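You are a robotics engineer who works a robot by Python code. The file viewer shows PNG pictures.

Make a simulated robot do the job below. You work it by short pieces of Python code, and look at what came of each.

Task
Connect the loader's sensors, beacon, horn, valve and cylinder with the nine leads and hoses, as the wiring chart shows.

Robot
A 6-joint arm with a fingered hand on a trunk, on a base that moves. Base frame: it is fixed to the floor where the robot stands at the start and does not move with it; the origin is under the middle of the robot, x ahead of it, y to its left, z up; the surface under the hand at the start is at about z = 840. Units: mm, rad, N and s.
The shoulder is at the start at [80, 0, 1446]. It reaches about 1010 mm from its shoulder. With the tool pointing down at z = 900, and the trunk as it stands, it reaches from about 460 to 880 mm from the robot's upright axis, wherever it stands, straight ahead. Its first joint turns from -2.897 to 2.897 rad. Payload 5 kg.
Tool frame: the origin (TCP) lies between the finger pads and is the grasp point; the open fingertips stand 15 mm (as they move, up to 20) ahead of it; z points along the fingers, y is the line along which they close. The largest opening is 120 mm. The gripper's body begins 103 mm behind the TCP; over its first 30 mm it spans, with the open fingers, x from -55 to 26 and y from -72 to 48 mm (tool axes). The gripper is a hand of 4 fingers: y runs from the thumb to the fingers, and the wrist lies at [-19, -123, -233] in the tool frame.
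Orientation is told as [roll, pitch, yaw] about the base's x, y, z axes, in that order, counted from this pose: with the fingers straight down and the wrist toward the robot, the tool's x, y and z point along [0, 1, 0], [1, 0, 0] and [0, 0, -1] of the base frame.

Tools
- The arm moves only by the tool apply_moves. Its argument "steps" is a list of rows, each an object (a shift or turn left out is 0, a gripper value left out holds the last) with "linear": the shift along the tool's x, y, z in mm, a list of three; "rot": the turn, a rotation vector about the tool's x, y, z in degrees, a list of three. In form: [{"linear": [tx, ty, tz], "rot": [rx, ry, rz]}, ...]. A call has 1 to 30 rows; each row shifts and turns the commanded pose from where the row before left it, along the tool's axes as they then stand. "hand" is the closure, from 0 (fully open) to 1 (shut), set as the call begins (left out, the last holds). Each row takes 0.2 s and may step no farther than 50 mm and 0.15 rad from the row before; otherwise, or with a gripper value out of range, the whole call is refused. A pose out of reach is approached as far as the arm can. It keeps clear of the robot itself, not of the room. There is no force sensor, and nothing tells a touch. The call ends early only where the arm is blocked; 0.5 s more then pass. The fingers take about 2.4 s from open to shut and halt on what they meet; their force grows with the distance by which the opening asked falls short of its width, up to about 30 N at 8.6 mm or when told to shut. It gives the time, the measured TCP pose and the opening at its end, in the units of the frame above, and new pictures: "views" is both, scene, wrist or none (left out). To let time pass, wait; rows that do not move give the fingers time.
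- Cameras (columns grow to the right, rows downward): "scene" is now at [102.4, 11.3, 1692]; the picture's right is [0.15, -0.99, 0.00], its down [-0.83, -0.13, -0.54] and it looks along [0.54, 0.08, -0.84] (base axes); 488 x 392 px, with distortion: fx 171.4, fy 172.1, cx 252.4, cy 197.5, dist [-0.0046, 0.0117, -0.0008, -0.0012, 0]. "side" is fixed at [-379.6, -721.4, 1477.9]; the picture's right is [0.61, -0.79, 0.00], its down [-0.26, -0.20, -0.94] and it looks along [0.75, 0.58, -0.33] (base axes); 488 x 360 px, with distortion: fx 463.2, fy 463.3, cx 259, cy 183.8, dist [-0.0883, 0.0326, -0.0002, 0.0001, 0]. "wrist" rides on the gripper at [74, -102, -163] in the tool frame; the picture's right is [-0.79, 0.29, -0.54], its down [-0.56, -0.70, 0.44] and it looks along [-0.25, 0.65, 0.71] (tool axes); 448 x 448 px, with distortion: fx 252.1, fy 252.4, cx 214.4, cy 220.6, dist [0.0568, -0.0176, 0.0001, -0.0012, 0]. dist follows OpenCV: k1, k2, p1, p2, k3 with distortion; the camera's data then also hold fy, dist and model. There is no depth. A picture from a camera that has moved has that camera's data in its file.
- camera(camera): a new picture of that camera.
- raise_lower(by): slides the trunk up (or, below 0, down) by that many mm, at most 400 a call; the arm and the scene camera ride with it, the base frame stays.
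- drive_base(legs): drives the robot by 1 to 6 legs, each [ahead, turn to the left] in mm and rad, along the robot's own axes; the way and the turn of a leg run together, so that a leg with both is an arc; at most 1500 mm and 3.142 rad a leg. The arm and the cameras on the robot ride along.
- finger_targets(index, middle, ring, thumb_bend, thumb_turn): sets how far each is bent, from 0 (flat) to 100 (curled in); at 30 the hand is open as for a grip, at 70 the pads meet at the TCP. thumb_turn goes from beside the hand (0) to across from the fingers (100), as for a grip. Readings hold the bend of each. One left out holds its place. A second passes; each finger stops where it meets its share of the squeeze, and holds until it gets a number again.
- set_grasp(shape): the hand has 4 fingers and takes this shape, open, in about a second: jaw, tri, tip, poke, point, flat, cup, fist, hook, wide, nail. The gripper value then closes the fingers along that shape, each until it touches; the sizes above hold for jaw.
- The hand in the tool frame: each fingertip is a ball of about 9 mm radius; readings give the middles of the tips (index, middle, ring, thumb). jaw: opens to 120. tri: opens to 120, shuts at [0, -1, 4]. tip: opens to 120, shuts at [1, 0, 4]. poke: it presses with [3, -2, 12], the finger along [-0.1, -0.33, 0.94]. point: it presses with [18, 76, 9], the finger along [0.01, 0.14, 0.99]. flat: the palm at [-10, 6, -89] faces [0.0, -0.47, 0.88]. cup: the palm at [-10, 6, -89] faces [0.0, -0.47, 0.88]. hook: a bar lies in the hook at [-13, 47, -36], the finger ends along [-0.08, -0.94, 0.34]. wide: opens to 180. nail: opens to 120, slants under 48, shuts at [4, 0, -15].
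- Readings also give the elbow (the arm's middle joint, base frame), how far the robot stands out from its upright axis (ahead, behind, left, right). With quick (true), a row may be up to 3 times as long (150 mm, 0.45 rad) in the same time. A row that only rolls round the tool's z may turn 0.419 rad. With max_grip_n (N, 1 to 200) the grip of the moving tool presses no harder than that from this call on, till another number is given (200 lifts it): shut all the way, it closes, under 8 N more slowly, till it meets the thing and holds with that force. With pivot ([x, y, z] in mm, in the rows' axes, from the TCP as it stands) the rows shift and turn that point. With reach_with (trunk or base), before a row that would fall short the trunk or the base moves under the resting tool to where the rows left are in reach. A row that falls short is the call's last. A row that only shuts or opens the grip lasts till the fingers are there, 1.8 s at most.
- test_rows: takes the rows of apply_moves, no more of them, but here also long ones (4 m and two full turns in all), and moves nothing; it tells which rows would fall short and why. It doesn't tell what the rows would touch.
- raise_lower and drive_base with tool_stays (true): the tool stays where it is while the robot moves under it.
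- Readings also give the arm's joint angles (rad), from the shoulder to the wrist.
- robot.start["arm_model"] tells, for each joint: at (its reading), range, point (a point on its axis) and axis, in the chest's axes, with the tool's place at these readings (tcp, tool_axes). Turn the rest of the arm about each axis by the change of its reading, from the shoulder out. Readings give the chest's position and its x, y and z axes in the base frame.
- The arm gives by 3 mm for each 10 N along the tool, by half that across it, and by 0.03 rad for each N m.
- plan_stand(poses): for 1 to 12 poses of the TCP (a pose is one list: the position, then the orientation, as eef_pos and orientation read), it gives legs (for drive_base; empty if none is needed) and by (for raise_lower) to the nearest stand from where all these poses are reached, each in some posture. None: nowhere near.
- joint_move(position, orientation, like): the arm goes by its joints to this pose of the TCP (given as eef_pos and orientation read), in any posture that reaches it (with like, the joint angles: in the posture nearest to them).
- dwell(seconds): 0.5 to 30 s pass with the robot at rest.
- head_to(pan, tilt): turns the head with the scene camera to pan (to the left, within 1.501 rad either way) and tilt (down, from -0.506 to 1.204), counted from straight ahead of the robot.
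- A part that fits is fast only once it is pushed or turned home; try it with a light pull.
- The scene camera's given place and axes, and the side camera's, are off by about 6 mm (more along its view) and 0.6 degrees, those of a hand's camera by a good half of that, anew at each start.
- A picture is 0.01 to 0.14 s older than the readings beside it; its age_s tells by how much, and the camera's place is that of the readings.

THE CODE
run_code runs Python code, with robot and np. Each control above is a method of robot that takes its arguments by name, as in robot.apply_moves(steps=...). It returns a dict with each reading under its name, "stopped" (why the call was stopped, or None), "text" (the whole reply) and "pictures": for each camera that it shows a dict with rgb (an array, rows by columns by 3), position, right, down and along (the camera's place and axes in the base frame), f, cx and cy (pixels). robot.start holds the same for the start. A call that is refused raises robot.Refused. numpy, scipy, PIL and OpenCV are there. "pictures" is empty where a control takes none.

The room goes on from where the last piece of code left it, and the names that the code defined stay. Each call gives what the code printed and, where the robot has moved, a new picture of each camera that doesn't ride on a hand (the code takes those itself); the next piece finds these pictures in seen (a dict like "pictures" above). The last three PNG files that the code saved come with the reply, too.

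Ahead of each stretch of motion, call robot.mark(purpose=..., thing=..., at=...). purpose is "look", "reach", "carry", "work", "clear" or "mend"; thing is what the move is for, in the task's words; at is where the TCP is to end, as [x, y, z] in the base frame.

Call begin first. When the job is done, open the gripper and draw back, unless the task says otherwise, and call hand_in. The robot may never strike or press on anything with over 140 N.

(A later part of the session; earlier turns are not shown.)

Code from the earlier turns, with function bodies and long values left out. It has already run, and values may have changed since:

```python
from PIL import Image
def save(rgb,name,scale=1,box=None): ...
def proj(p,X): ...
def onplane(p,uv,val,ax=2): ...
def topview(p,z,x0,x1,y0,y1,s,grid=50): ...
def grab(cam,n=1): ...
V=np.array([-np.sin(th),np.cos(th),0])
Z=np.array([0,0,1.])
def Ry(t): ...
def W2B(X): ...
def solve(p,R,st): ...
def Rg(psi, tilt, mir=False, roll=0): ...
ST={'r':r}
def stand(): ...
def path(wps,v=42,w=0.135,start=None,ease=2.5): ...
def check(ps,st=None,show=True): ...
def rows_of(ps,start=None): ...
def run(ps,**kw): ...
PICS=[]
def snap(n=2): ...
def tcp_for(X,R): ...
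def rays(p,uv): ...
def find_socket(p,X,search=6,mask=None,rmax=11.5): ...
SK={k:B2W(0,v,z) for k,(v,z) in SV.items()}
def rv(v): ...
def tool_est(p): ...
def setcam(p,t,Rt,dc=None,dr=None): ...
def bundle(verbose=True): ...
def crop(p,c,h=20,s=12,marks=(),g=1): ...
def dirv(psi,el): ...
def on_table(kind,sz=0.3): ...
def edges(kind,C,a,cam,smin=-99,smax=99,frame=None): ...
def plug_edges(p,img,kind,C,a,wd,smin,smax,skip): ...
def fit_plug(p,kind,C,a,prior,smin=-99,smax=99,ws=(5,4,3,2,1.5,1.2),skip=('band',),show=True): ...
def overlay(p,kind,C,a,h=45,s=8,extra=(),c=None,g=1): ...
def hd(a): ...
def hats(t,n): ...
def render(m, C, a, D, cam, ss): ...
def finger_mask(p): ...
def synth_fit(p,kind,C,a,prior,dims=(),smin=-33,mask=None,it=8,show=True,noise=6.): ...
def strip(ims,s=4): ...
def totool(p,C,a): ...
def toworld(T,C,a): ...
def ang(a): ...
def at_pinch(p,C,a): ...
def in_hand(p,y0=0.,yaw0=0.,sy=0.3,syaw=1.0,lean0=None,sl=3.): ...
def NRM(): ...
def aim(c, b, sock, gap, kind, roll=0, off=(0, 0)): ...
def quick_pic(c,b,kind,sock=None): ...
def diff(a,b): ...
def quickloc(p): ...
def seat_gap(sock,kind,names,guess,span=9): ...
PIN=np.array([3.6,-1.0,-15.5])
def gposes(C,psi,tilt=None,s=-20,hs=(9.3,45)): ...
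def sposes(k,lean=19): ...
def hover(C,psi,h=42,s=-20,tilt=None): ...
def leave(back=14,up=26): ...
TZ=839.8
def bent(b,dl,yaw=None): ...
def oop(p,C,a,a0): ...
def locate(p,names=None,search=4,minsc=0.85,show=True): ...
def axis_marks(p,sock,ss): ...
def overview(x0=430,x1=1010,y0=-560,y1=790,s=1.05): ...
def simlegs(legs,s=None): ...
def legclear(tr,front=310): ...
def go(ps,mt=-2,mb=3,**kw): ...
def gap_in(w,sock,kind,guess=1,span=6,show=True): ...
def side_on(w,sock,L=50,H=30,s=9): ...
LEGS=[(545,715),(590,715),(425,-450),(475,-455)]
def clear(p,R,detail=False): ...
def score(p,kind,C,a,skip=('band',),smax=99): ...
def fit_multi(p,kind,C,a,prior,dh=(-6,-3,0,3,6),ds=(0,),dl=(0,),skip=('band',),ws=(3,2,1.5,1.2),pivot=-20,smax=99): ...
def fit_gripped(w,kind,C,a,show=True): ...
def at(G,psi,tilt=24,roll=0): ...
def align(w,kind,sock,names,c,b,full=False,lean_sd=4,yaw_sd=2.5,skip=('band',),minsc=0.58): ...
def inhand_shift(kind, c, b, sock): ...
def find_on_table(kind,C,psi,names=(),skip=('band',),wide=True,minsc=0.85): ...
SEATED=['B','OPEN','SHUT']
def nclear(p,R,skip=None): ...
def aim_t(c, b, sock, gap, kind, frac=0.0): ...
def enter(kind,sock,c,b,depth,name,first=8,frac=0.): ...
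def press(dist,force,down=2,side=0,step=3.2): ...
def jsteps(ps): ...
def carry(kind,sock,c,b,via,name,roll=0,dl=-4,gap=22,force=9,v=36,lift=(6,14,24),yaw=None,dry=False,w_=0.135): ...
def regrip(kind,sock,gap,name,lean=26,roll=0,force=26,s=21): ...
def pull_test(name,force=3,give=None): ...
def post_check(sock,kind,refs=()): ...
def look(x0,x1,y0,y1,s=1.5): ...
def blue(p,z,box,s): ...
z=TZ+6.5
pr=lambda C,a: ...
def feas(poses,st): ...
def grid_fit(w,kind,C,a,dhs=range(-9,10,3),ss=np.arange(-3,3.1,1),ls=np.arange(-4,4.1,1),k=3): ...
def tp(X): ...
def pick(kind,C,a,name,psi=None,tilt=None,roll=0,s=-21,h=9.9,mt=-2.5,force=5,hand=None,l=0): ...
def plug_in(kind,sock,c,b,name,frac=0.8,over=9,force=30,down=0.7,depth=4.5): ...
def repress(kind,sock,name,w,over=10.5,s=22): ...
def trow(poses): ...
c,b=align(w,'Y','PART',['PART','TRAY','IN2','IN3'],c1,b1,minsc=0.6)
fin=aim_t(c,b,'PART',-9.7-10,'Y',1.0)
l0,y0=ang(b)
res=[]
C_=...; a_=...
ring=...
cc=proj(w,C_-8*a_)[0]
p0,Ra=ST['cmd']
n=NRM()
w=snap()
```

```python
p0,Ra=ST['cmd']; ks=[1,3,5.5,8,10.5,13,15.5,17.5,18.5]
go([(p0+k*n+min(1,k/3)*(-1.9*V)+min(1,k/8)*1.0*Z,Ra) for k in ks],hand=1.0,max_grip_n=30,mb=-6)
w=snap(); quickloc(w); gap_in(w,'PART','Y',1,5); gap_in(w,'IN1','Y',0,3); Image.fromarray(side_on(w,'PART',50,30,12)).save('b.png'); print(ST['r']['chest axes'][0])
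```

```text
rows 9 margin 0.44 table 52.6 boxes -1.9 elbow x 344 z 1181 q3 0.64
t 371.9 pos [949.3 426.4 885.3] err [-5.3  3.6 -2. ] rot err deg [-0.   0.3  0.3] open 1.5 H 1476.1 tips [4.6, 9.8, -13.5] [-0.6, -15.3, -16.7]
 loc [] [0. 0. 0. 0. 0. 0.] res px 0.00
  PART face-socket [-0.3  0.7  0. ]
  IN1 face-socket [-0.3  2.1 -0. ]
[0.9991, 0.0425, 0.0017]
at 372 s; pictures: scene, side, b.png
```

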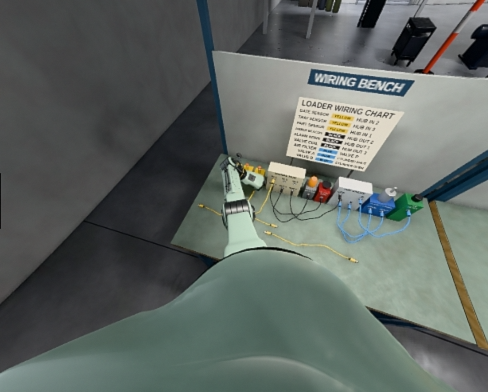

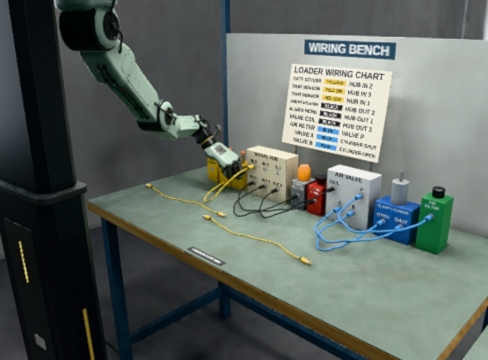

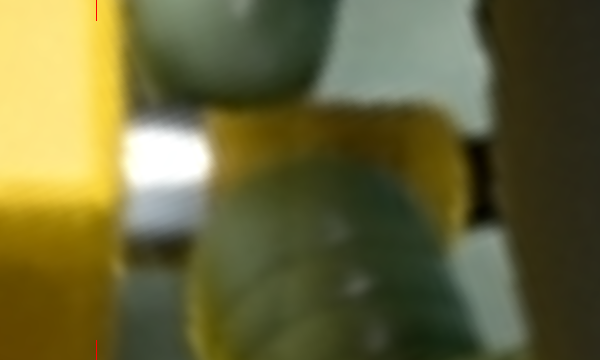

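```python
def prof(w,sock,L=45,s=12):
    im=side_on(w,sock,L,30,s).astype(float); cy=im.shape[0]//2; row=im[cy-int(3.5*s):cy-int(1.5*s)].mean(0); x=(np.arange(im.shape[1])-8*s)/s
    return x,row
for i,(p,k) in enumerate(((w,'PART'),(w,'IN1'),(PICS[116],'IN1'),(PICS[115],'IN1'),(PICS[-2],'PART'))):
    x,row=prof(p,k); yb=row[:,0]-row[:,2]; m=(x>5)&(x<20); g=np.gradient(yb); print(p['id'],k,'band rear edge',round(x[m][g[m].argmax()],2),'plug rear',round(x[x>24][g[x>24].argmin()],2))
Image.fromarray(np.vstack([side_on(w,'PART',50,30,12),side_on(w,'IN1',50,30,12)])).save('b.png'); save(w['rgb'],'w.png',1.3)
```

```text
122 PART band rear edge 9.42 plug rear 30.92
122 IN1 band rear edge 9.58 plug rear 30.83
116 IN1 band rear edge 8.58 plug rear 29.67
115 IN1 band rear edge 8.33 plug rear 30.42
121 PART band rear edge 16.42 plug rear 36.92
at 372 s; pictures: b.png, w.png
```

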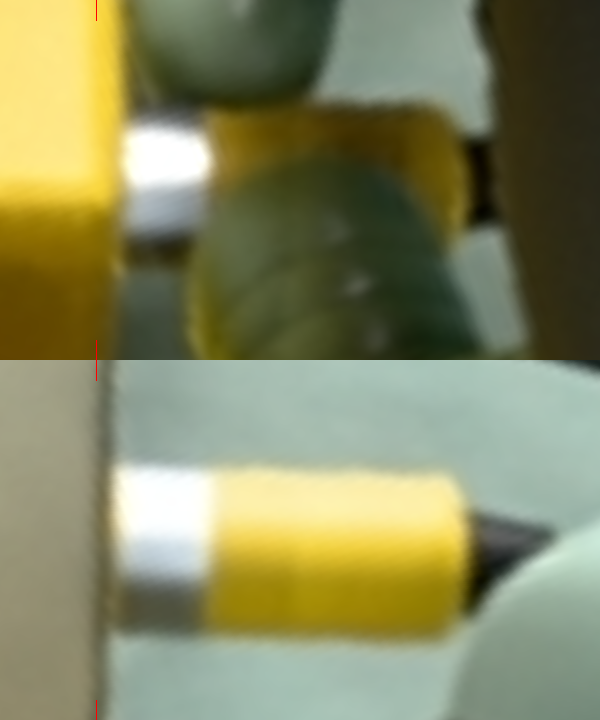

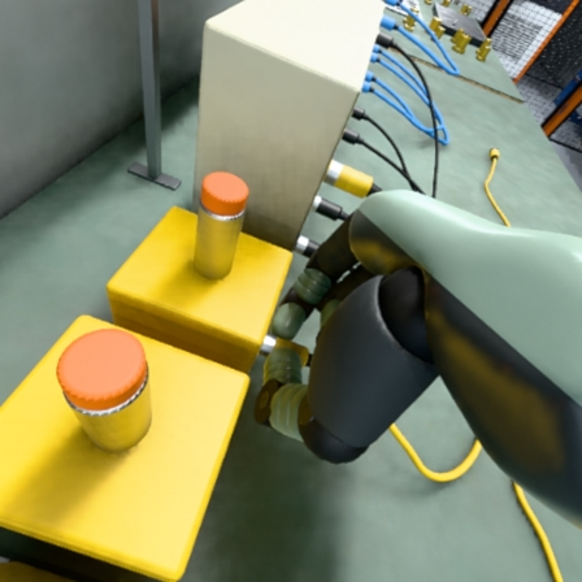

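```python
pull_test('first yellow lead',give=6.5); w=post_check('PART','Y',[('IN1','Y'),('OUT1','K')]); ST['cmd']=w['T']
def edge(p,k):
    x,row=prof(p,k); g=np.gradient(row[:,0]-row[:,2]); m=(x>5)&(x<20); return round(x[m][g[m].argmax()],2),round(x[x>24][g[x>24].argmin()],2)
print(edge(w,'PART'),edge(w,'IN1')); Image.fromarray(np.vstack([side_on(w,'PART',50,30,10),side_on(w,'IN1',50,30,10)])).save('b.png')
SEATED.append('PART')
Cg=np.array([606,-138,z]); hv=hover(Cg,-95,34,tilt=26)
ps=[ST['cmd']]*2+path([leave(14,24),at([860,400,990],-8,24),at([770,210,1000],-35,26),at([665,-30,925],-78,26),hv],v=46)
o=check(ps); print(o[:,0].round(2).tolist()); print(min(nclear(*x) for x in ps[2:])); jsteps(ps)
print(robot.test_rows(steps=rows_of(ps)[:30])['text'][:200])
```

```text
t 373.3 pos [945.7 423.3 887.5] err [ 2.  -0.5  0.2] rot err deg [0.1 0.  0.3] open 2.7 H 1477.0 tips [4.6, 9.8, -13.5] [2.9, -16.8, -16.2]
 chest -0.0005
 loc [] [0. 0. 0. 0. 0. 0.] res px 0.00
  PART face-socket [-0.2 -0.3  0. ]
 pinch (array([-2.3, -0.2,  6.8]), np.float64(-15.292911419506874))
  IN1 face-socket [-0.5  1.4 -0. ]
  OUT1 face-socket [-0.6  1.2 -0. ]
(np.float64(9.75), np.float64(31.33)) (np.float64(9.67), np.float64(31.0))
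rows 20 margin -0.02 table 33.5 boxes 6.9 elbow x 204 z 1087 q3 0.72
[0.47, 0.47, 0.4, 0.29, 0.19, 0.12, 0.06, 0.03, 0.02, 0.01, -0.01, -0.02, -0.02, -0.0, 0.02, 0.05, 0.08, 0.11, 0.15, 0.17]
(11.7, 'PART', 4)
 max joint step [0.09, 0.11, 0.0, 0.26, 0.04, 0.11, 0.09] q5 range -2.03 -1.53
would fall short: row 11 (row 11: joint 5 at its end (1 is at the shoulder); short by 21.0 mm and 0.07 rad; another posture of the arm reaches the last pose; with reach_with the robot looks for a plac
at 373 s; pictures: scene, side, b.png
```

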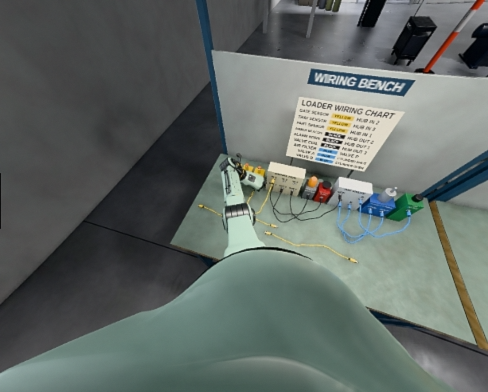

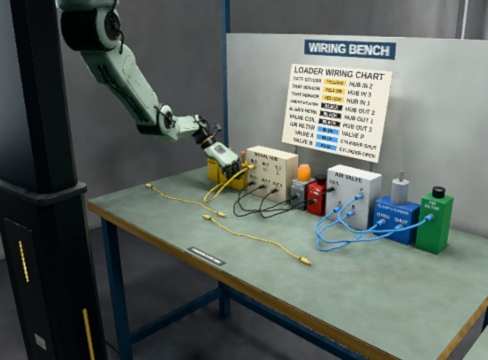

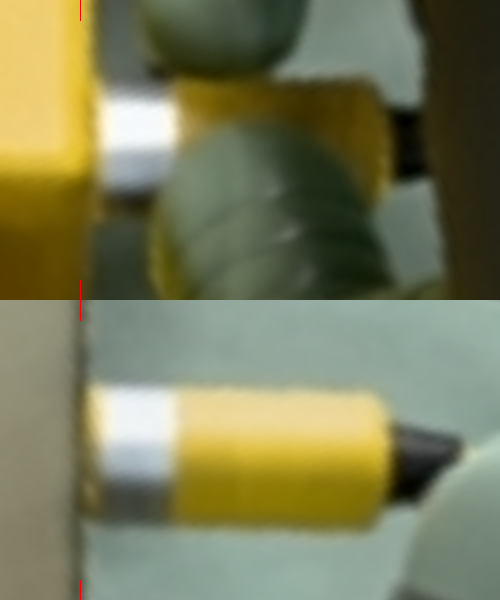

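```python
ps=[ST['cmd']]*2+path([leave(14,24),at([840,400,965],-2,27),at([755,200,955],-22,28),at([665,-30,905],-72,27),hv],v=46)
o=check(ps); print(o[:,0].round(2).tolist()); print(min(nclear(*x) for x in ps[2:])); jsteps(ps)
t=robot.test_rows(steps=rows_of(ps)[:30])['text']; print(t[:100]); assert t.startswith('every')
robot.mark(purpose='reach',thing='second yellow lead',at=hv[0].tolist())
go(ps,hand=0.8,max_grip_n=5,mb=2)
w,C,a=find_on_table('Y',(606,-138),-95,[],skip=('band','pin','tip'))
```

```text
rows 22 margin 0.15 table 33.5 boxes 6.9 elbow x 138 z 1072 q3 0.72
[0.47, 0.47, 0.4, 0.31, 0.27, 0.26, 0.23, 0.23, 0.24, 0.26, 0.27, 0.24, 0.22, 0.2, 0.19, 0.17, 0.17, 0.16, 0.15, 0.16, 0.16, 0.17]
(11.5, 'PART', 4)
 max joint step [0.09, 0.15, 0.0, 0.28, 0.03, 0.09, 0.09] q5 range -1.85 -1.53
every row is in reach
fingertips at the last pose, as now bent (base frame): [[613.0, -120.0, 883.0]
rows 22 margin 0.15 table 33.5 boxes 6.9 elbow x 138 z 1072 q3 0.72
t 379.5 pos [ 620.9 -121.2  869.6] err [-3.3  1.6  2. ] rot err deg [-0.2  0.1 -0. ] open 24.8 H 1476.9 tips [3.7, 21.2, -15.2] [3.1, -21.5, -17.5]
 loc [] [0. 0. 0. 0. 0. 0.] res px 0.00
  bias b0 0.25(6) b1 0.10(10) body-1 0.00(12) rear 0.30(5) rms 0.22
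 plug [ 608.  -134.   846.3] [-101.3    0. ]
at 379 s; pictures: scene, side, a.png
```

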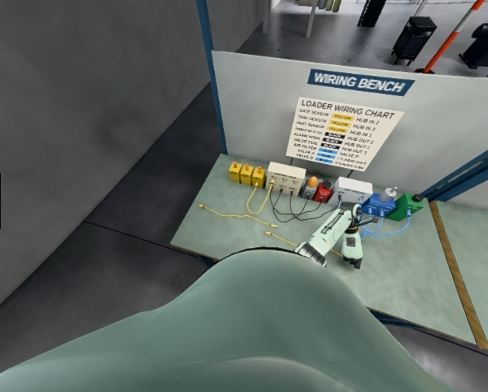

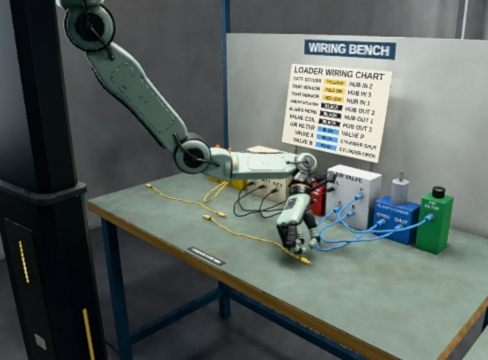

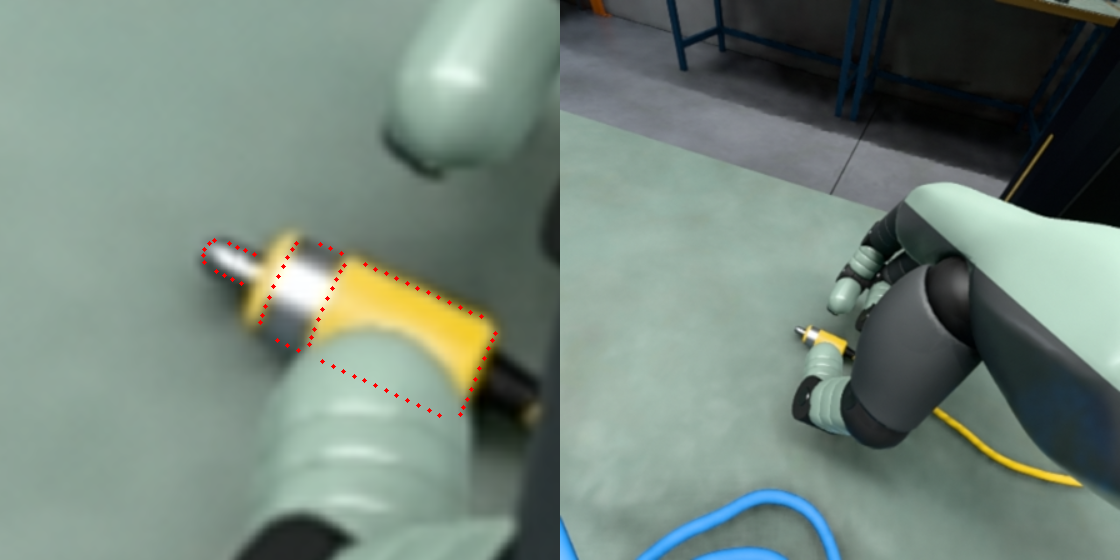

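```python
print(feas(gposes(C,-99,26,hs=(10,25)),stand()))
w,c,b=pick('Y',C,a,'second yellow lead',psi=-99,tilt=26,s=-22)
via=[at([675,-82,905],-78,28),at([780,5,1010],-50,33),at([850,135,1060],-28,33),at([868,255,1000],-9,27)]
ps=carry('Y','IN2',c,b,via,'second yellow lead',dl=-2,gap=30,force=13,dry=True,v=40,lift=([1,0,5],[4,2,12]))
print(check(ps)[:,0].round(2).tolist())
print([int(np.linalg.norm(p+R@PIN-[673,301,846])) for p,R in ps]); print(robot.test_rows(steps=rows_of(ps)[:30])['text'][:100])
```

```text
[(0.18, 267, 1146, 0.82), (0.18, 263, 1142, 0.89)]
rows 5 margin 0.16 table 0.1 boxes 117.5 elbow x 260 z 1138 q3 0.82
t 380.8 pos [ 612.6 -115.   834.4] err [1.8 0.8 0.2] rot err deg [ 0.1  0.1 -0.1] open 24.7 H 1477.0 tips [3.7, 21.2, -15.2] [3.1, -21.5, -17.5]
t 381.7 pos [ 612.4 -115.   834.3] err [1.6 0.8 0.1] rot err deg [ 0.1  0.1 -0.2] open 10.7 H 1476.9 tips [4.8, 12.2, -14.9] [2.8, -16.8, -16.5]
 loc [] [0. 0. 0. 0. 0. 0.] res px 0.00
[[41.1, 0.0, 0.0, 1.0], [37.4, 0.0, 1.0, 1.0], [36.1, 3.0, 1.0, 2.0], [35.9, -3.0, 0.0, 1.0], [34.4, 6.0, 1.0, 3.0], [33.0, -3.0, 0.0, 0.0]]
  bias b0 0.20(10) b1 0.00(10) body+1 0.40(3) body-1 0.00(12) pin-1 0.00(4) rear 0.30(6) tip -0.50(5) rms 0.34
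 gripped [ 609.3 -134.5  846.8] [-101.9   -0.3] tool [22.9 -0.9 -3.1] [26.2  2.7] (array([-1.3,  0.3,  2.6]), np.float64(-22.764174225205103))
 neighbours on the way (26.1, 'IN1', 5) seated (7.0, 'IN1', 5) [112.8  12.7] 0.47
rows 19 margin 0.18 table 5.0 boxes 52.4 elbow x 228 z 1096 q3 0.83
 max joint step [0.06, 0.05, 0.0, 0.12, 0.05, 0.06, 0.11] q5 range -1.82 -1.59
rows 19 margin 0.18 table 5.0 boxes 52.4 elbow x 228 z 1096 q3 0.83
[0.18, 0.19, 0.19, 0.19, 0.2, 0.2, 0.2, 0.2, 0.21, 0.22, 0.22, 0.21, 0.22, 0.23, 0.24, 0.27, 0.32, 0.38, 0.42]
[417, 415, 409, 398, 388, 377, 369, 363, 358, 351, 344, 338, 329, 314, 292, 270, 252, 244, 241]
every row is in reach
fingertips at the last pose, as now bent (base frame): [[886.0, 264.0, 962.0],
at 382 s; pictures: scene, side, g.png
```

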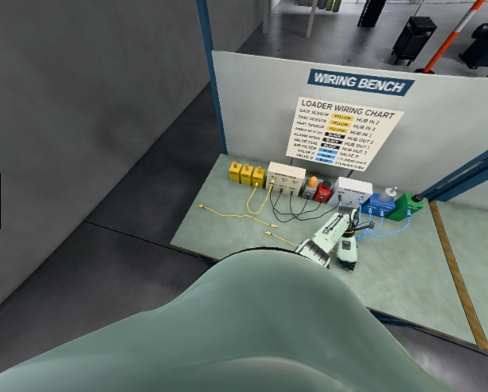

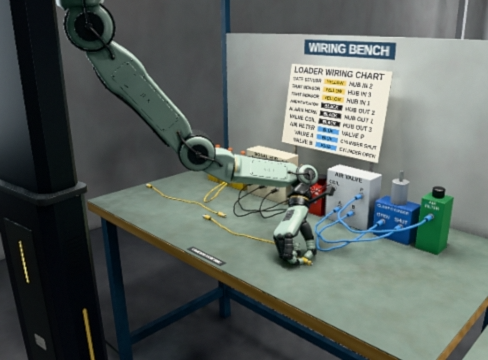

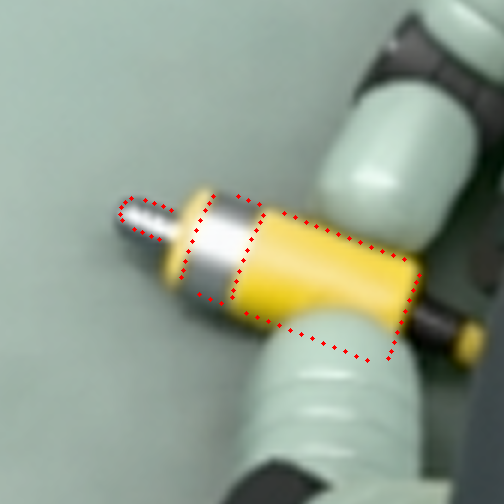

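```python
w,c1,b1=carry('Y','IN2',c,b,via,'second yellow lead',dl=-1.5,gap=30,force=13,v=40,lift=([1,0,5],[4,2,12]),yaw=0.5)
c,b=align(w,'Y','IN2',['IN2','IN3'],c1,b1,minsc=0.6)
Image.fromarray(overview()).save('b.png')
```

```text
neighbours on the way (24.7, 'IN1', 5) seated (6.7, 'IN1', 5) [112.7  13.5] 0.45
rows 19 margin 0.18 table 5.0 boxes 53.2 elbow x 228 z 1096 q3 0.83
t 386.0 pos [887.2 274.5 943.8] err [ 0.4 -2.6 -2.9] rot err deg [ 0.2 -0.1 -0.1] open 5.9 H 1476.9 tips [4.8, 9.9, -15.2] [3.4, -15.3, -16.8]
126 {'IN2': (0.83, [-0.2, 1.7]), 'IN3': (0.75, [-0.3, 1.6])}
 loc ['IN2', 'IN3'] [ 0.1 -0.7  1.3 -0.3 -0.2 -0.2] res px 0.06
  bias b0 0.00(10) b1 0.00(10) body+1 -0.20(1) body-1 0.35(12) pin+1 0.45(4) rear 0.00(5) tip -1.00(3) rms 0.43
 plug [-1.1 -1.4] tool [23.1 -3.9 -2. ] [26.2 -4. ] (array([-1.8,  0.4,  3.8]), np.float64(-23.260209040136086)) tip-socket [-29.4  -0.1  -4.2]
at 386 s; pictures: scene, side, w.png, a.png, b.png
```

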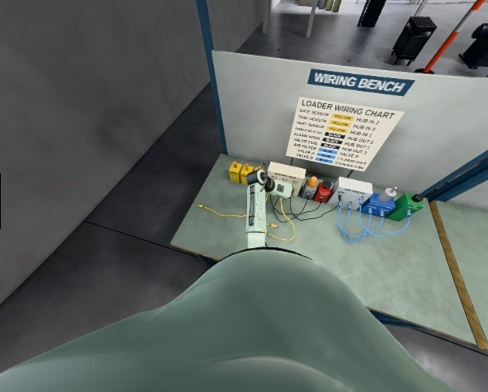

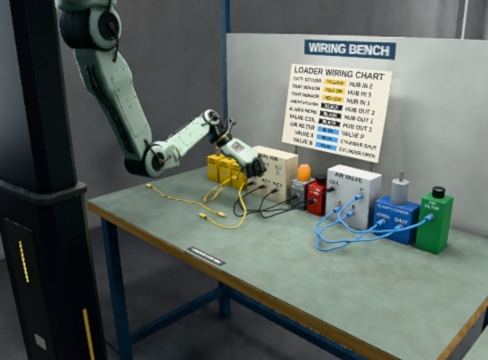

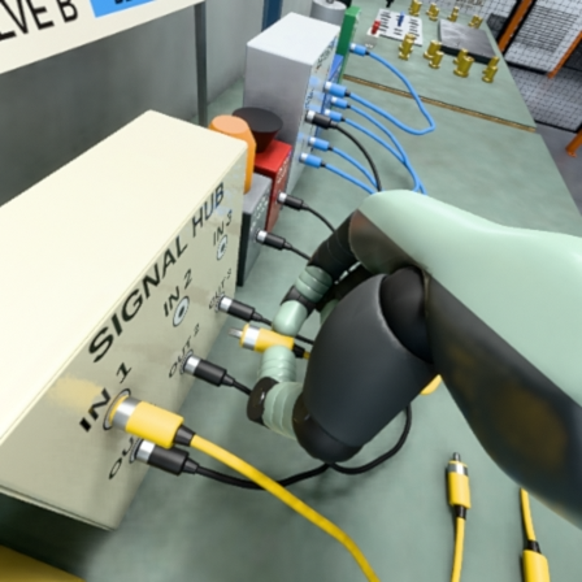

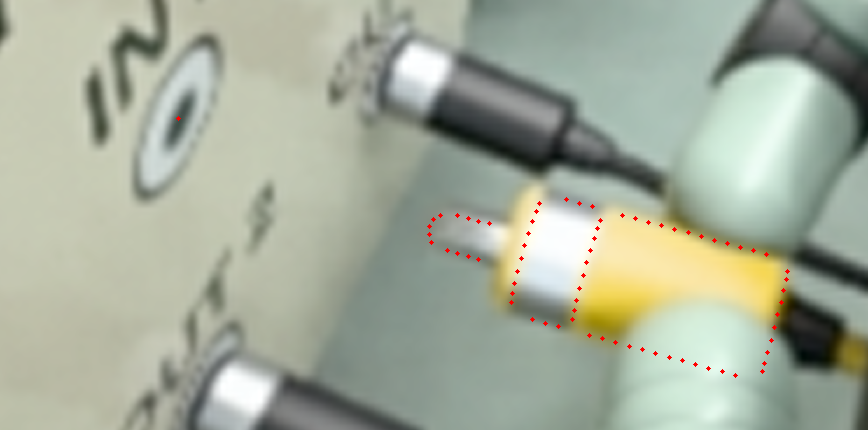

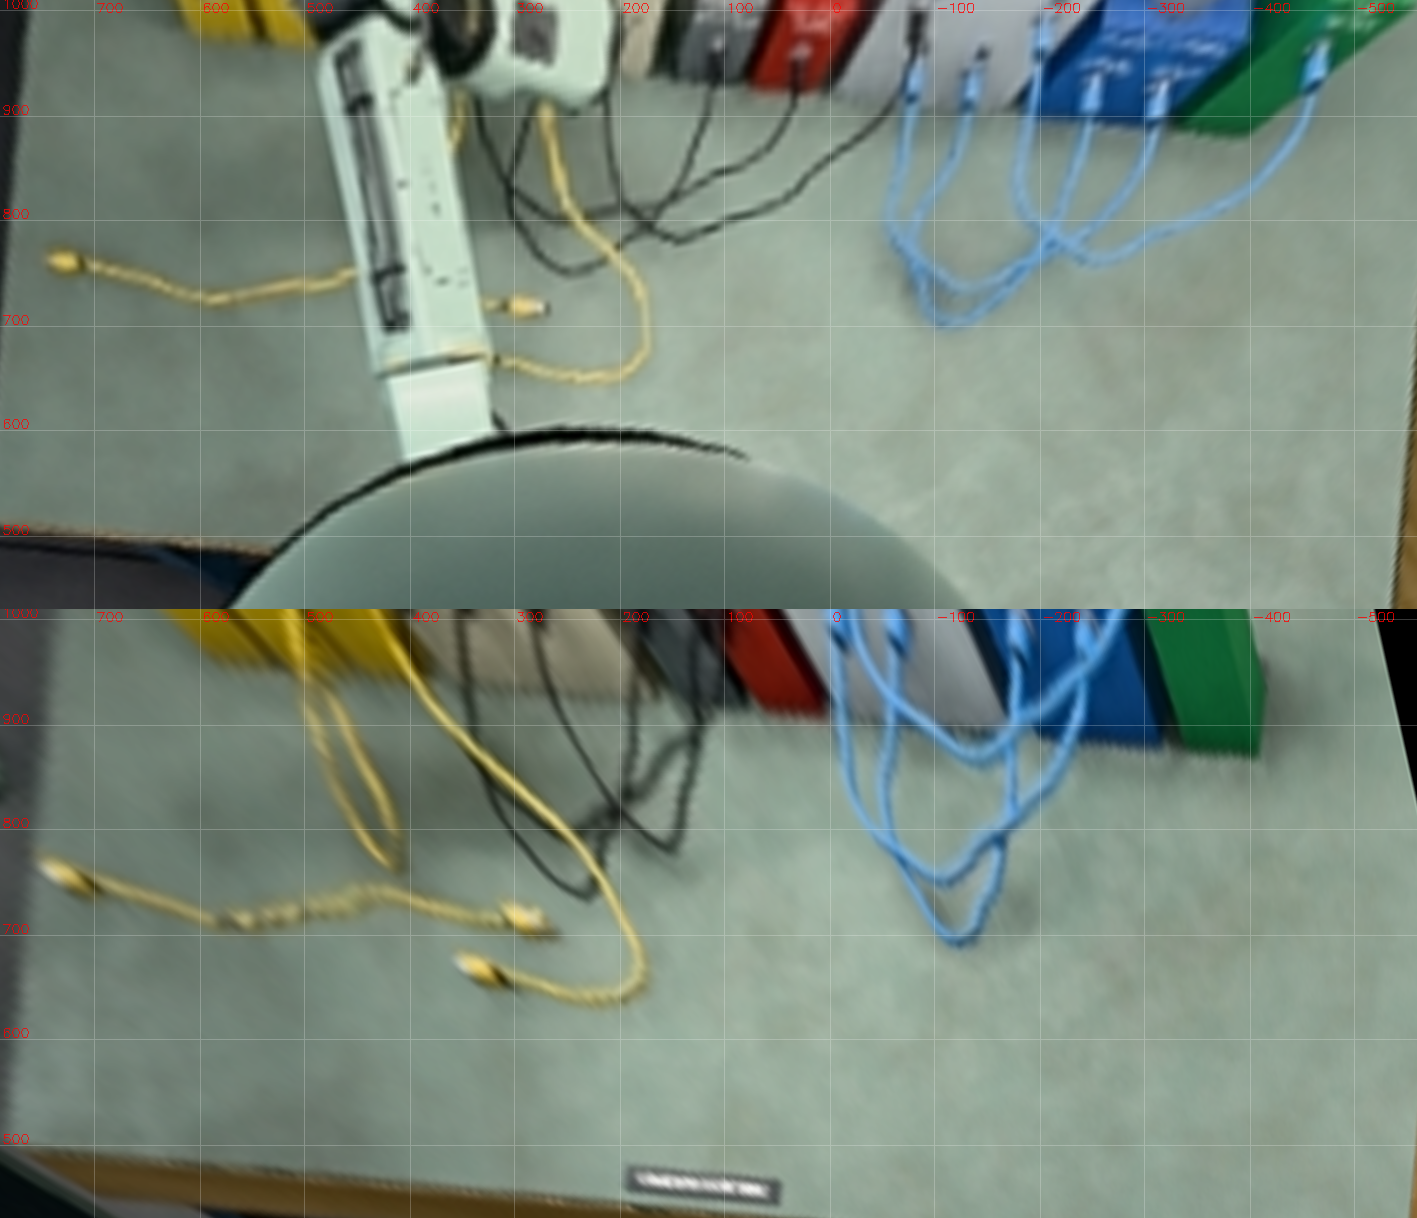

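```python
c=c+np.array([0,0.3,-0.2]); err=np.array([0.4,-2.6,-2.9])
ST['cmd']=(0.5*(w['T'][0]+w['tcp']-err),w['T'][1])
fin=aim_t(c,b,'IN2',-9.7,'Y',0.7); print(nclear(*fin),clear(*fin))
w,gap,ok=plug_in('Y','IN2',c,b,'second yellow lead',frac=0.7,down=-1.4,over=10)
```

```text
(7.8, 'IN1', 5) (np.float64(113.71690065224698), np.float64(14.10882567569271))
rows 7 margin 0.41 table 111.9 boxes 19.3 elbow x 239 z 1101 q3 1.38
t 388.1 pos [918.8 273.9 947.5] err [-1.8  1.1 -0.2] rot err deg [-0.1  0.2  0.2] open 6.2 H 1476.9 tips [4.5, 10.8, -14.1] [2.4, -16.0, -17.7]
 loc [] [0. 0. 0. 0. 0. 0.] res px 0.00
 slid 1.0 (support 14) face-socket [-7.9 -0.  -0.2] chest 0.0003
rows 9 margin 0.43 table 113.9 boxes 1.5 elbow x 272 z 1117 q3 1.31
t 390.2 pos [930.6 273.1 950.1] err [-7.7  2.1  0.8] rot err deg [-0.1  0.2  0.2] open 4.3 H 1476.9 tips [4.5, 10.8, -14.1] [-0.9, -13.7, -16.9]
 loc [] [0. 0. 0. 0. 0. 0.] res px 0.00
 slid 5.2 (support 14) face-socket [-0.6  1.1  1.7] chest 0.0024
at 390 s; pictures: scene, side, b.png, a.png
```

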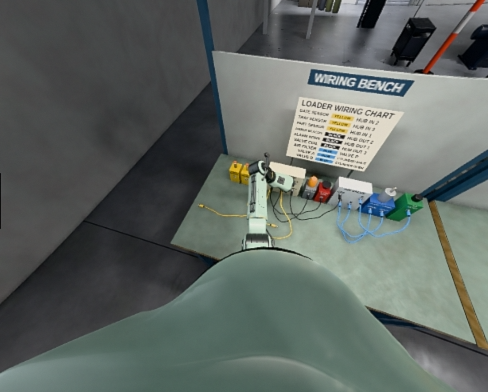

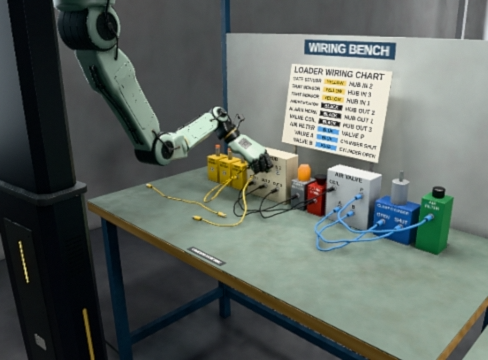

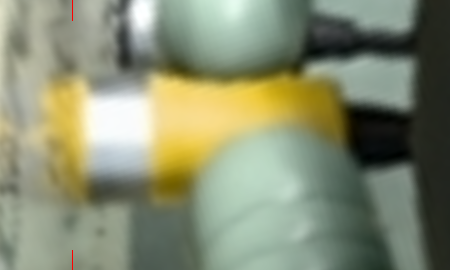

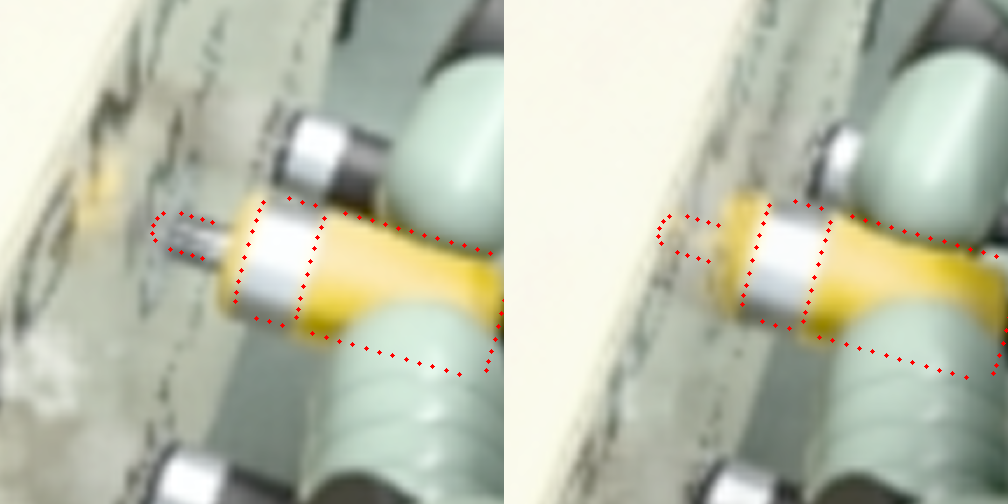

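```python
print(edge(w,'IN2'),edge(w,'IN1'))
pull_test('second yellow lead',give=7.5); w=post_check('IN2','Y',[('IN1','Y'),('OUT2','K')]); ST['cmd']=w['T']
print(edge(w,'IN2'),edge(w,'IN1')); Image.fromarray(np.vstack([side_on(w,'IN2',50,30,10),side_on(w,'IN1',50,30,10)])).save('b.png')
SEATED.append('IN2')
d,_=grab('side',2); Image.fromarray(np.hstack([topview(d,846,600,800,200,440,3,20),topview(w,846,600,800,200,440,3,20)])).save('a.png')
```

```text
(np.float64(8.58), np.float64(30.42)) (np.float64(9.33), np.float64(30.33))
t 391.6 pos [927.9 273.9 950.9] err [1.5 1.7 1.6] rot err deg [-0.1  0.1  0.4] open 4.4 H 1477.7 tips [4.5, 10.8, -14.1] [1.9, -15.1, -15.6]
 chest -0.0003
 loc [] [0. 0. 0. 0. 0. 0.] res px 0.00
  IN2 face-socket [-0.6  0.9 -0. ]
 pinch (array([-2.5, -0.2,  5.3]), np.float64(-21.25551216412004))
  IN1 face-socket [-0.9  0.8  0. ]
  OUT2 face-socket [-0.7  4.6  0. ]
(np.float64(8.83), np.float64(30.58)) (np.float64(9.25), np.float64(30.5))
at 392 s; pictures: scene, side, b.png, a.png
```

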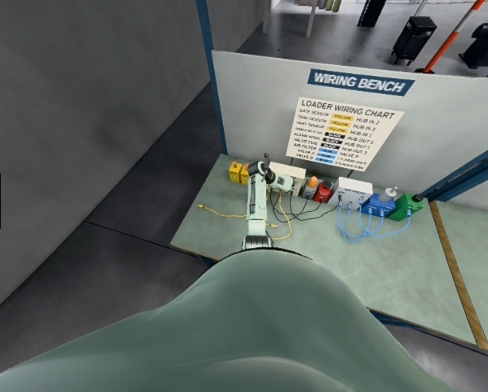

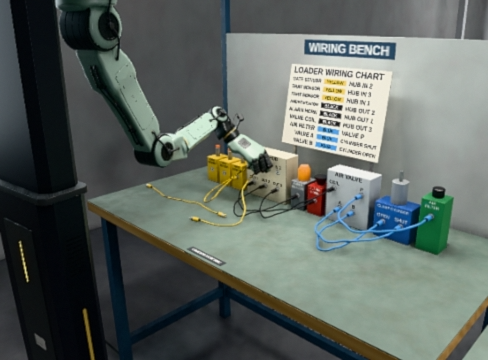

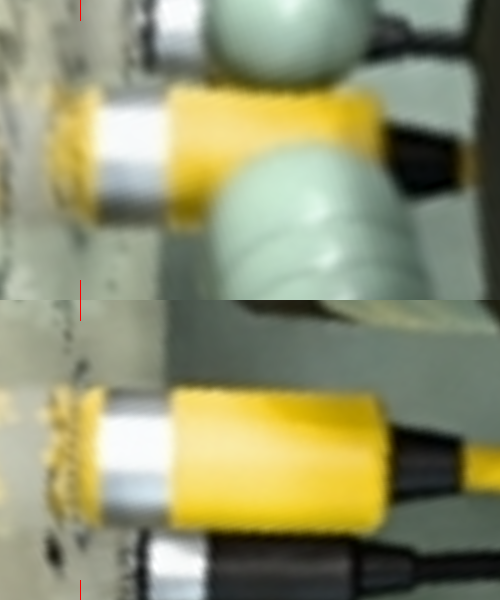

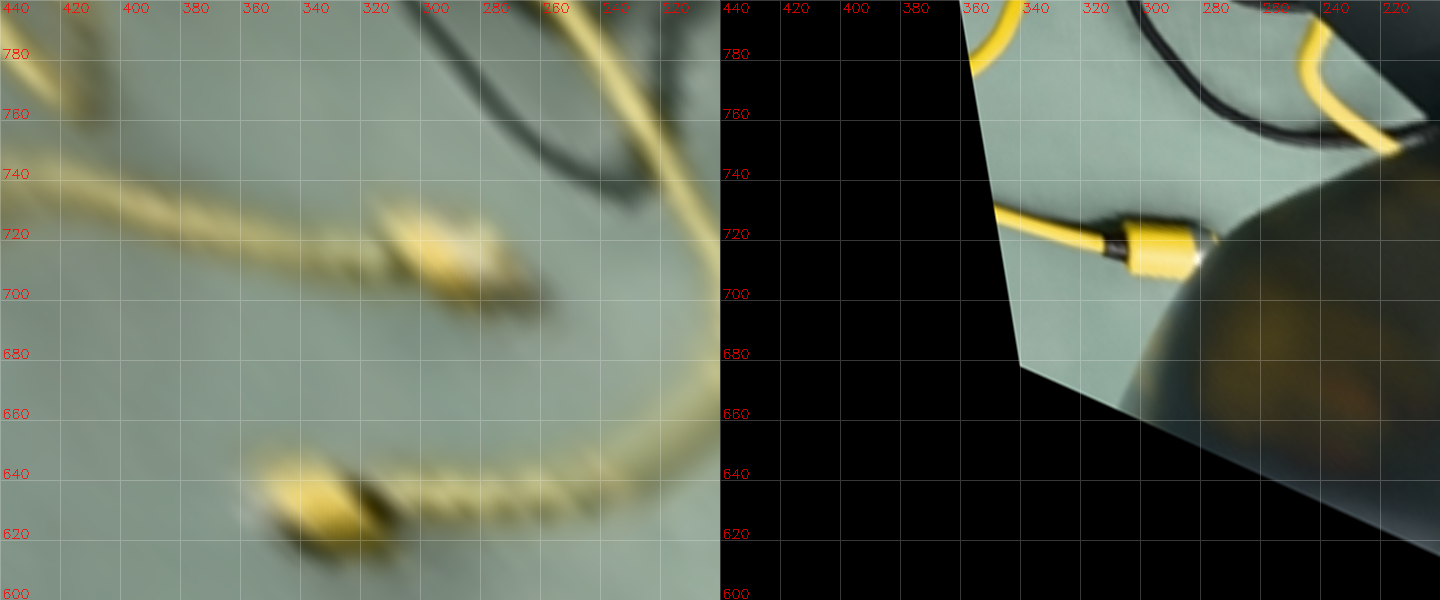

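```python
st=stand(); mid=at([790,330,960],45)
for psi,tl,rl in ((98,24,0),(104,24,0),(104,22,6),(105,20,8),(105,28,8)):
    R=Rg(psi,tl,False,rl); G=np.r_[634,351,TZ+10]-22*dirv(np.radians(98),0); P=[(tcp_for(G+[-12,0,34],R),R),(tcp_for(G,R),R)]
    print(psi,tl,rl,feas(P,st),trow([mid]+P)[:90])
```

```text
98 24 0 [(0.58, 0, 1079, 1.99), (0.7, 10, 1076, 1.86)] would fall short: row 2, 3 (row 2: the arm would meet the robot's body; short by 86.0 mm a
104 24 0 [(0.6, 14, 1075, 1.96), (0.68, 25, 1073, 1.83)] would fall short: row 2 (row 2: the arm would meet the robot's body; short by 59.0 mm and 
104 22 6 [(0.54, 23, 1073, 1.98), (0.63, 33, 1072, 1.85)] every row is in reach | fingertips at the last pose, as now bent (base frame): [[648.0, 33
105 20 8 [(0.52, 26, 1073, 1.99), (0.61, 36, 1071, 1.86)] every row is in reach | fingertips at the last pose, as now bent (base frame): [[648.0, 33
105 28 8 [(0.46, 41, 1071, 1.91), (0.54, 51, 1070, 1.79)] every row is in reach | fingertips at the last pose, as now bent (base frame): [[648.0, 33
at 392 s; pictures: scene, side
```

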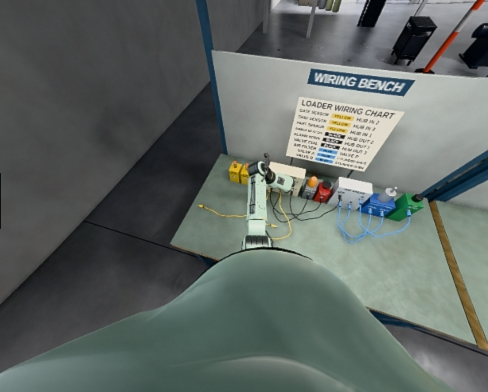

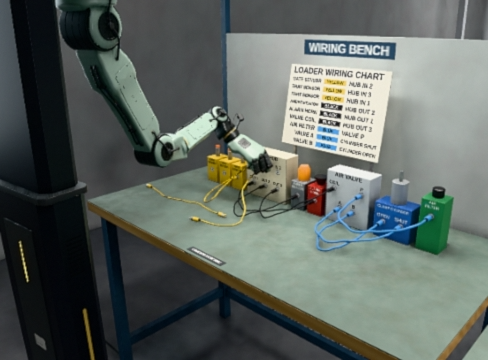

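```python
Cg=np.array([634,351,z]); hv=hover(Cg,98,35); Rn=Rg(108,27,False,4); hv=(hv[0]+hv[1]@PIN-Rn@PIN+[2,0,0],Rn)
ps=[ST['cmd']]*2+path([leave(14,24),at([810,305,990],45,25),at([715,325,935],96,27,4),hv],v=44)
o=check(ps); print(o[:,3].round()); print(min(nclear(*x) for x in ps[2:])); jsteps(ps)
t=robot.test_rows(steps=rows_of(ps)[:30])['text']; print(t[:200]); assert t.startswith('every')
robot.mark(purpose='reach',thing='second yellow lead, other plug',at=hv[0].tolist())
go(ps,hand=0.8,max_grip_n=5,mb=2)
w,C,a=find_on_table('Y',(634,351),98,['TRAY','GATE','IN3'],skip=('band','pin','tip'))
```

```text
rows 21 margin 0.39 table 33.3 boxes 12.6 elbow x 35 z 1069 q3 1.37
[277. 277. 272. 249. 219. 192. 167. 146. 126. 110.  97.  90.  86.  85.  86.  87.  87.  71.  52.  41.  35.]
(11.4, 'IN2', 4)
 max joint step [0.06, 0.08, 0.0, 0.12, 0.14, 0.06, 0.18] q5 range -1.62 -1.25
every row is in reach
fingertips at the last pose, as now bent (base frame): [[631.0, 335.0, 883.0], [631.0, 295.0, 922.0], [635.0, 273.0, 919.0], [607.0, 323.0, 885.0]]
rows 21 margin 0.39 table 33.3 boxes 12.6 elbow x 35 z 1069 q3 1.37
t 397.0 pos [620.1 333.9 868.6] err [ 0.9  0.9 -0. ] rot err deg [ 0.1  0.2 -0.4] open 24.3 H 1476.2 tips [3.7, 21.2, -13.7] [3.4, -22.1, -16.6]
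 loc ['TRAY', 'GATE'] [ 0.4 -0.4  0.5  0.4 -0.6 -0.7] res px 0.03
  bias b0 0.15(10) b1 -0.10(10) body-1 0.00(12) rear 0.30(9) rms 0.21
 plug [630.3 351.3 846.3] [104.4  -0. ]
at 397 s; pictures: scene, side, a.png
```

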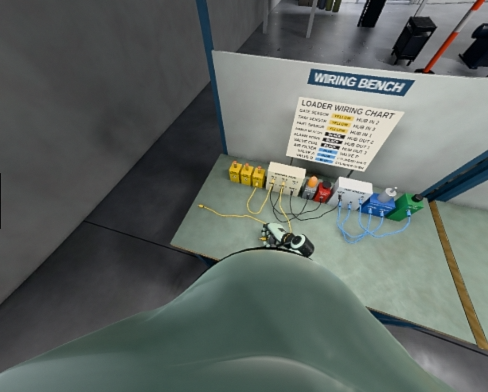

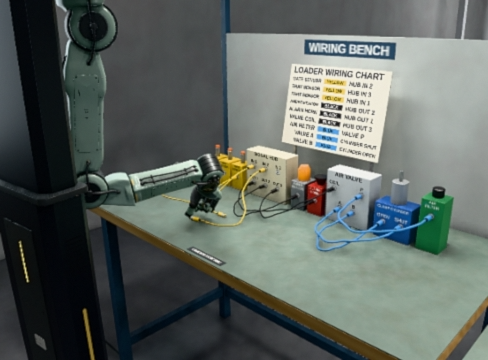

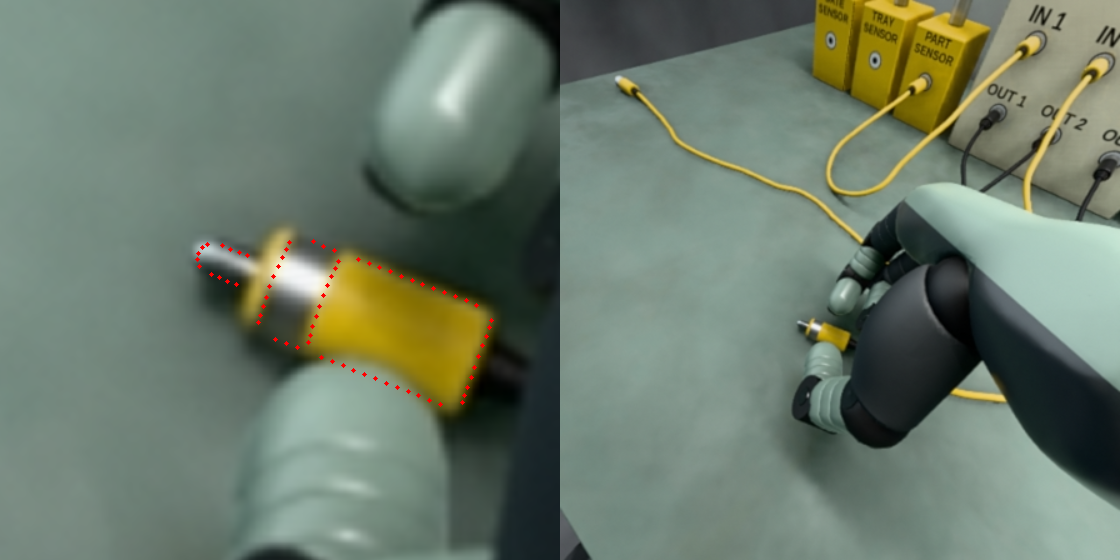

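```python
d,_=grab('side',2); save(d['rgb'],'a.png',3,(0,100,330,360))
for uv in ((88,202),(150,234),(250,281),(400,350)): print(uv,onplane(d,uv,TZ))
st=stand(); r=ST['r']; print([k for k in r.keys()]); print({k:r[k] for k in r if 'out' in k or 'stand' in k}); print(LEGS)
for bx in (275,295,315,337):
    print(bx,[feas([(tcp_for(SK['GATE']-u*NRM(),Rg(-5.5,22)),Rg(-5.5,22)) for u in (5,70)],(bx,313+(bx-215)*0.042,st[2],H)) for H in (1440,1476)])
```

```text
(88, 202) [499.9 773.  839.8]
(150, 234) [463.8 368.3 839.8]
(250, 281) [438.8 -60.6 839.8]
(400, 350) [ 413.5 -479.3  839.8]
['stopped', 'text', 't', 'eef_pos', 'orientation', 'opening', 'shape', 'bend', 'fingertips', 'joint angles', 'elbow', "joints allow a turn about the tool's z of", 'trunk travel left (down, up)', 'robot x, y, heading', 'stands out', 'chest position', 'chest axes', 'head pan, tilt', 'pictures']
{"joints allow a turn about the tool's z of": [0.349, -1.047], 'stands out': [482.0, 296.0, 338.0, 338.0]}
[(545, 715), (590, 715), (425, -450), (475, -455)]
275 [[(0.42, 352, 1197, 0.51), (0.22, 289, 1130, 0.94)], [None, (0.32, 296, 1174, 0.78)]]
295 [[(0.33, 328, 1166, 0.71), (0.17, 273, 1116, 1.04)], [(0.41, 345, 1227, 0.44), (0.26, 277, 1157, 0.9)]]
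315 [[(0.27, 308, 1145, 0.84), (0.13, 257, 1104, 1.12)], [(0.38, 317, 1193, 0.66), (0.22, 260, 1143, 0.99)]]
337 [[(0.22, 288, 1127, 0.96), (0.09, 240, 1093, 1.2)], [(0.31, 294, 1169, 0.81), (0.17, 242, 1131, 1.08)]]
at 397 s; pictures: a.png
```

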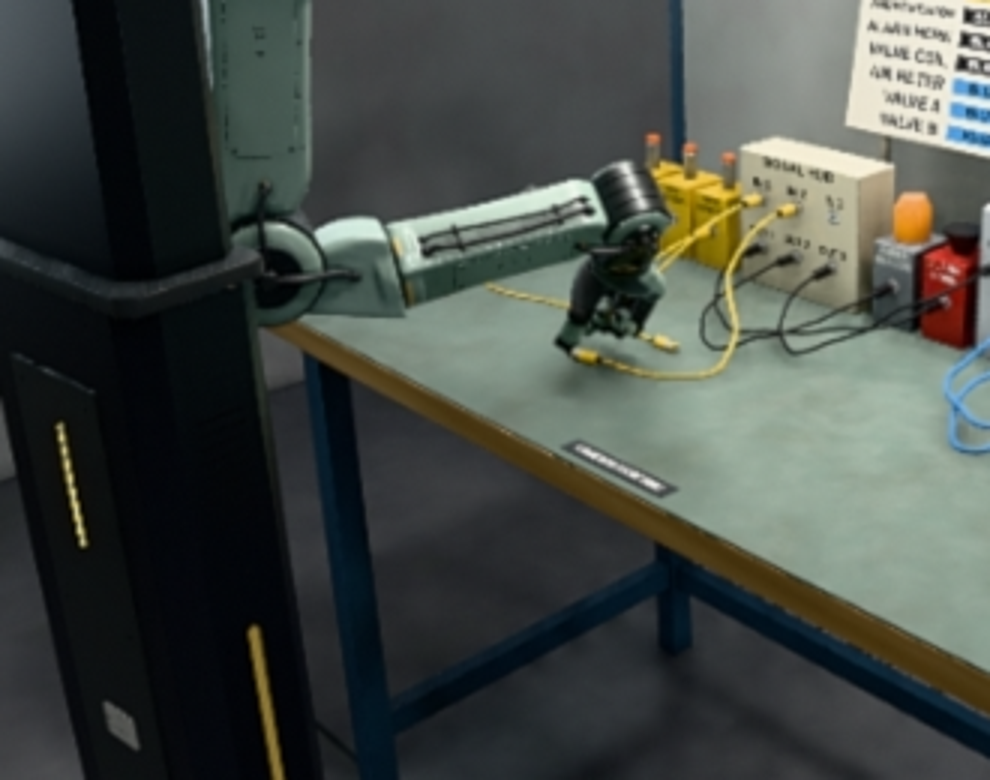

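```python
R=Rg(106,27,False,1); G=np.r_[C[:2],TZ+9.9]-22*a; P=[(tcp_for(G+[0,0,15],R),R),(tcp_for(G,R),R)]; print(feas(P,st)); t=trow(P); print(t[:60]); assert t.startswith('every')
w,c,b=pick('Y',C,a,'second yellow lead, other plug',psi=106,tilt=27,roll=1,s=-22)
p0,Ra=ST['cmd']; up=[(p0+np.array(k),Ra) for k in ([1,0,5],[4,0,12])]
top=at([725,470,1050],78,34)
ps=up+path([at([675,345,925],108,29,2),at([715,400,1015],98,33,2),top],v=38,start=up[-1],ease=1.5)
o=check(ps); print(o[:,3].round(),o[:,0].round(2).tolist()); print(trow(ps)[:100])
hd_=np.array([np.cos(st[2]),np.sin(st[2]),0]); st1=(st[0]+110*hd_[0],st[1]+110*hd_[1],st[2],st[3]); t1=(top[0]+110*hd_,top[1]); print(clear(*t1),nclear(*t1),legclear(simlegs([[110,0]])))
b1=bent(b,-1.5,-1); c1=c+21*(b1-b); tg=aim(c1,b1,'GATE',30,'Y')
p2=path([at([875,550,1000],36,29),at([892,582,935],4,26),tg],v=36,start=t1); o=check(p2,st1); print(o[:,3].round(),o[:,0].round(2).tolist())
```

```text
[(0.58, 36, 1070, 1.84), (0.61, 37, 1070, 1.8)]
every row is in reach | fingertips at the last pose, as now 
rows 5 margin 0.50 table 0.3 boxes 236.2 elbow x 36 z 1070 q3 1.80
t 398.5 pos [635.8 331.2 835.4] err [ 0.4 -2.7  1.2] rot err deg [-0.   0.   0.2] open 24.4 H 1476.2 tips [4.1, 20.5, -15.1] [3.4, -22.1, -16.6]
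t 399.2 pos [635.9 331.3 835.2] err [ 0.5 -2.6  1. ] rot err deg [-0.   0.   0.2] open 13.6 H 1476.2 tips [4.9, 14.7, -14.4] [2.9, -16.4, -16.1]
t 400.1 pos [635.9 331.2 835.4] err [ 0.5 -2.7  0.7] rot err deg [0.  0.1 0.2] open 7.8 H 1476.2 tips [4.8, 11.7, -15.4] [2.5, -15.6, -16.7]
 loc [] [0. 0. 0. 0. 0. 0.] res px 0.00
[[38.4, 3.0, 0.0, 2.0], [37.7, 6.0, 0.0, 3.0], [32.7, 0.0, 0.0, 1.0], [32.0, 3.0, 0.0, 3.0], [31.9, 0.0, 0.0, 2.0], [31.8, -3.0, 0.0, 0.0]]
  bias b0 0.15(10) b1 0.05(10) body+1 0.60(2) body-1 0.00(12) pin-1 0.40(4) rear 0.30(4) tip 0.10(5) rms 0.34
 gripped [628.1 350.4 846.7] [107.1  -0.1] tool [22.7 -2.  -1.3] [27.2 -0.8] (array([-2. ,  0.3,  4. ]), np.float64(-23.73739443077431))
rows 11 margin 0.28 table 6.3 boxes 174.4 elbow x 39 z 1067 q3 1.81
[39. 41. 51. 67. 77. 83. 89. 82. 68. 59. 56.] [0.59, 0.58, 0.54, 0.48, 0.45, 0.45, 0.46, 0.41, 0.33, 0.29, 0.28]
every row is in reach | fingertips at the last pose, as now bent (base frame): [[737.0, 470.0, 1051.
(np.float64(195.70930640504707), np.float64(107.09443094767775)) (121.8, 'IN1', 8) 48.57097680498373
rows 14 margin 0.19 table 49.2 boxes 54.3 elbow x 57 z 1067 q3 1.03
[ 57.  61.  72.  86. 102. 119. 135. 152. 169. 186. 205. 224. 241. 250.] [0.28, 0.3, 0.34, 0.4, 0.47, 0.51, 0.43, 0.36, 0.29, 0.23, 0.19, 0.19, 0.2, 0.22]
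at 400 s; pictures: scene, side, g.png
```

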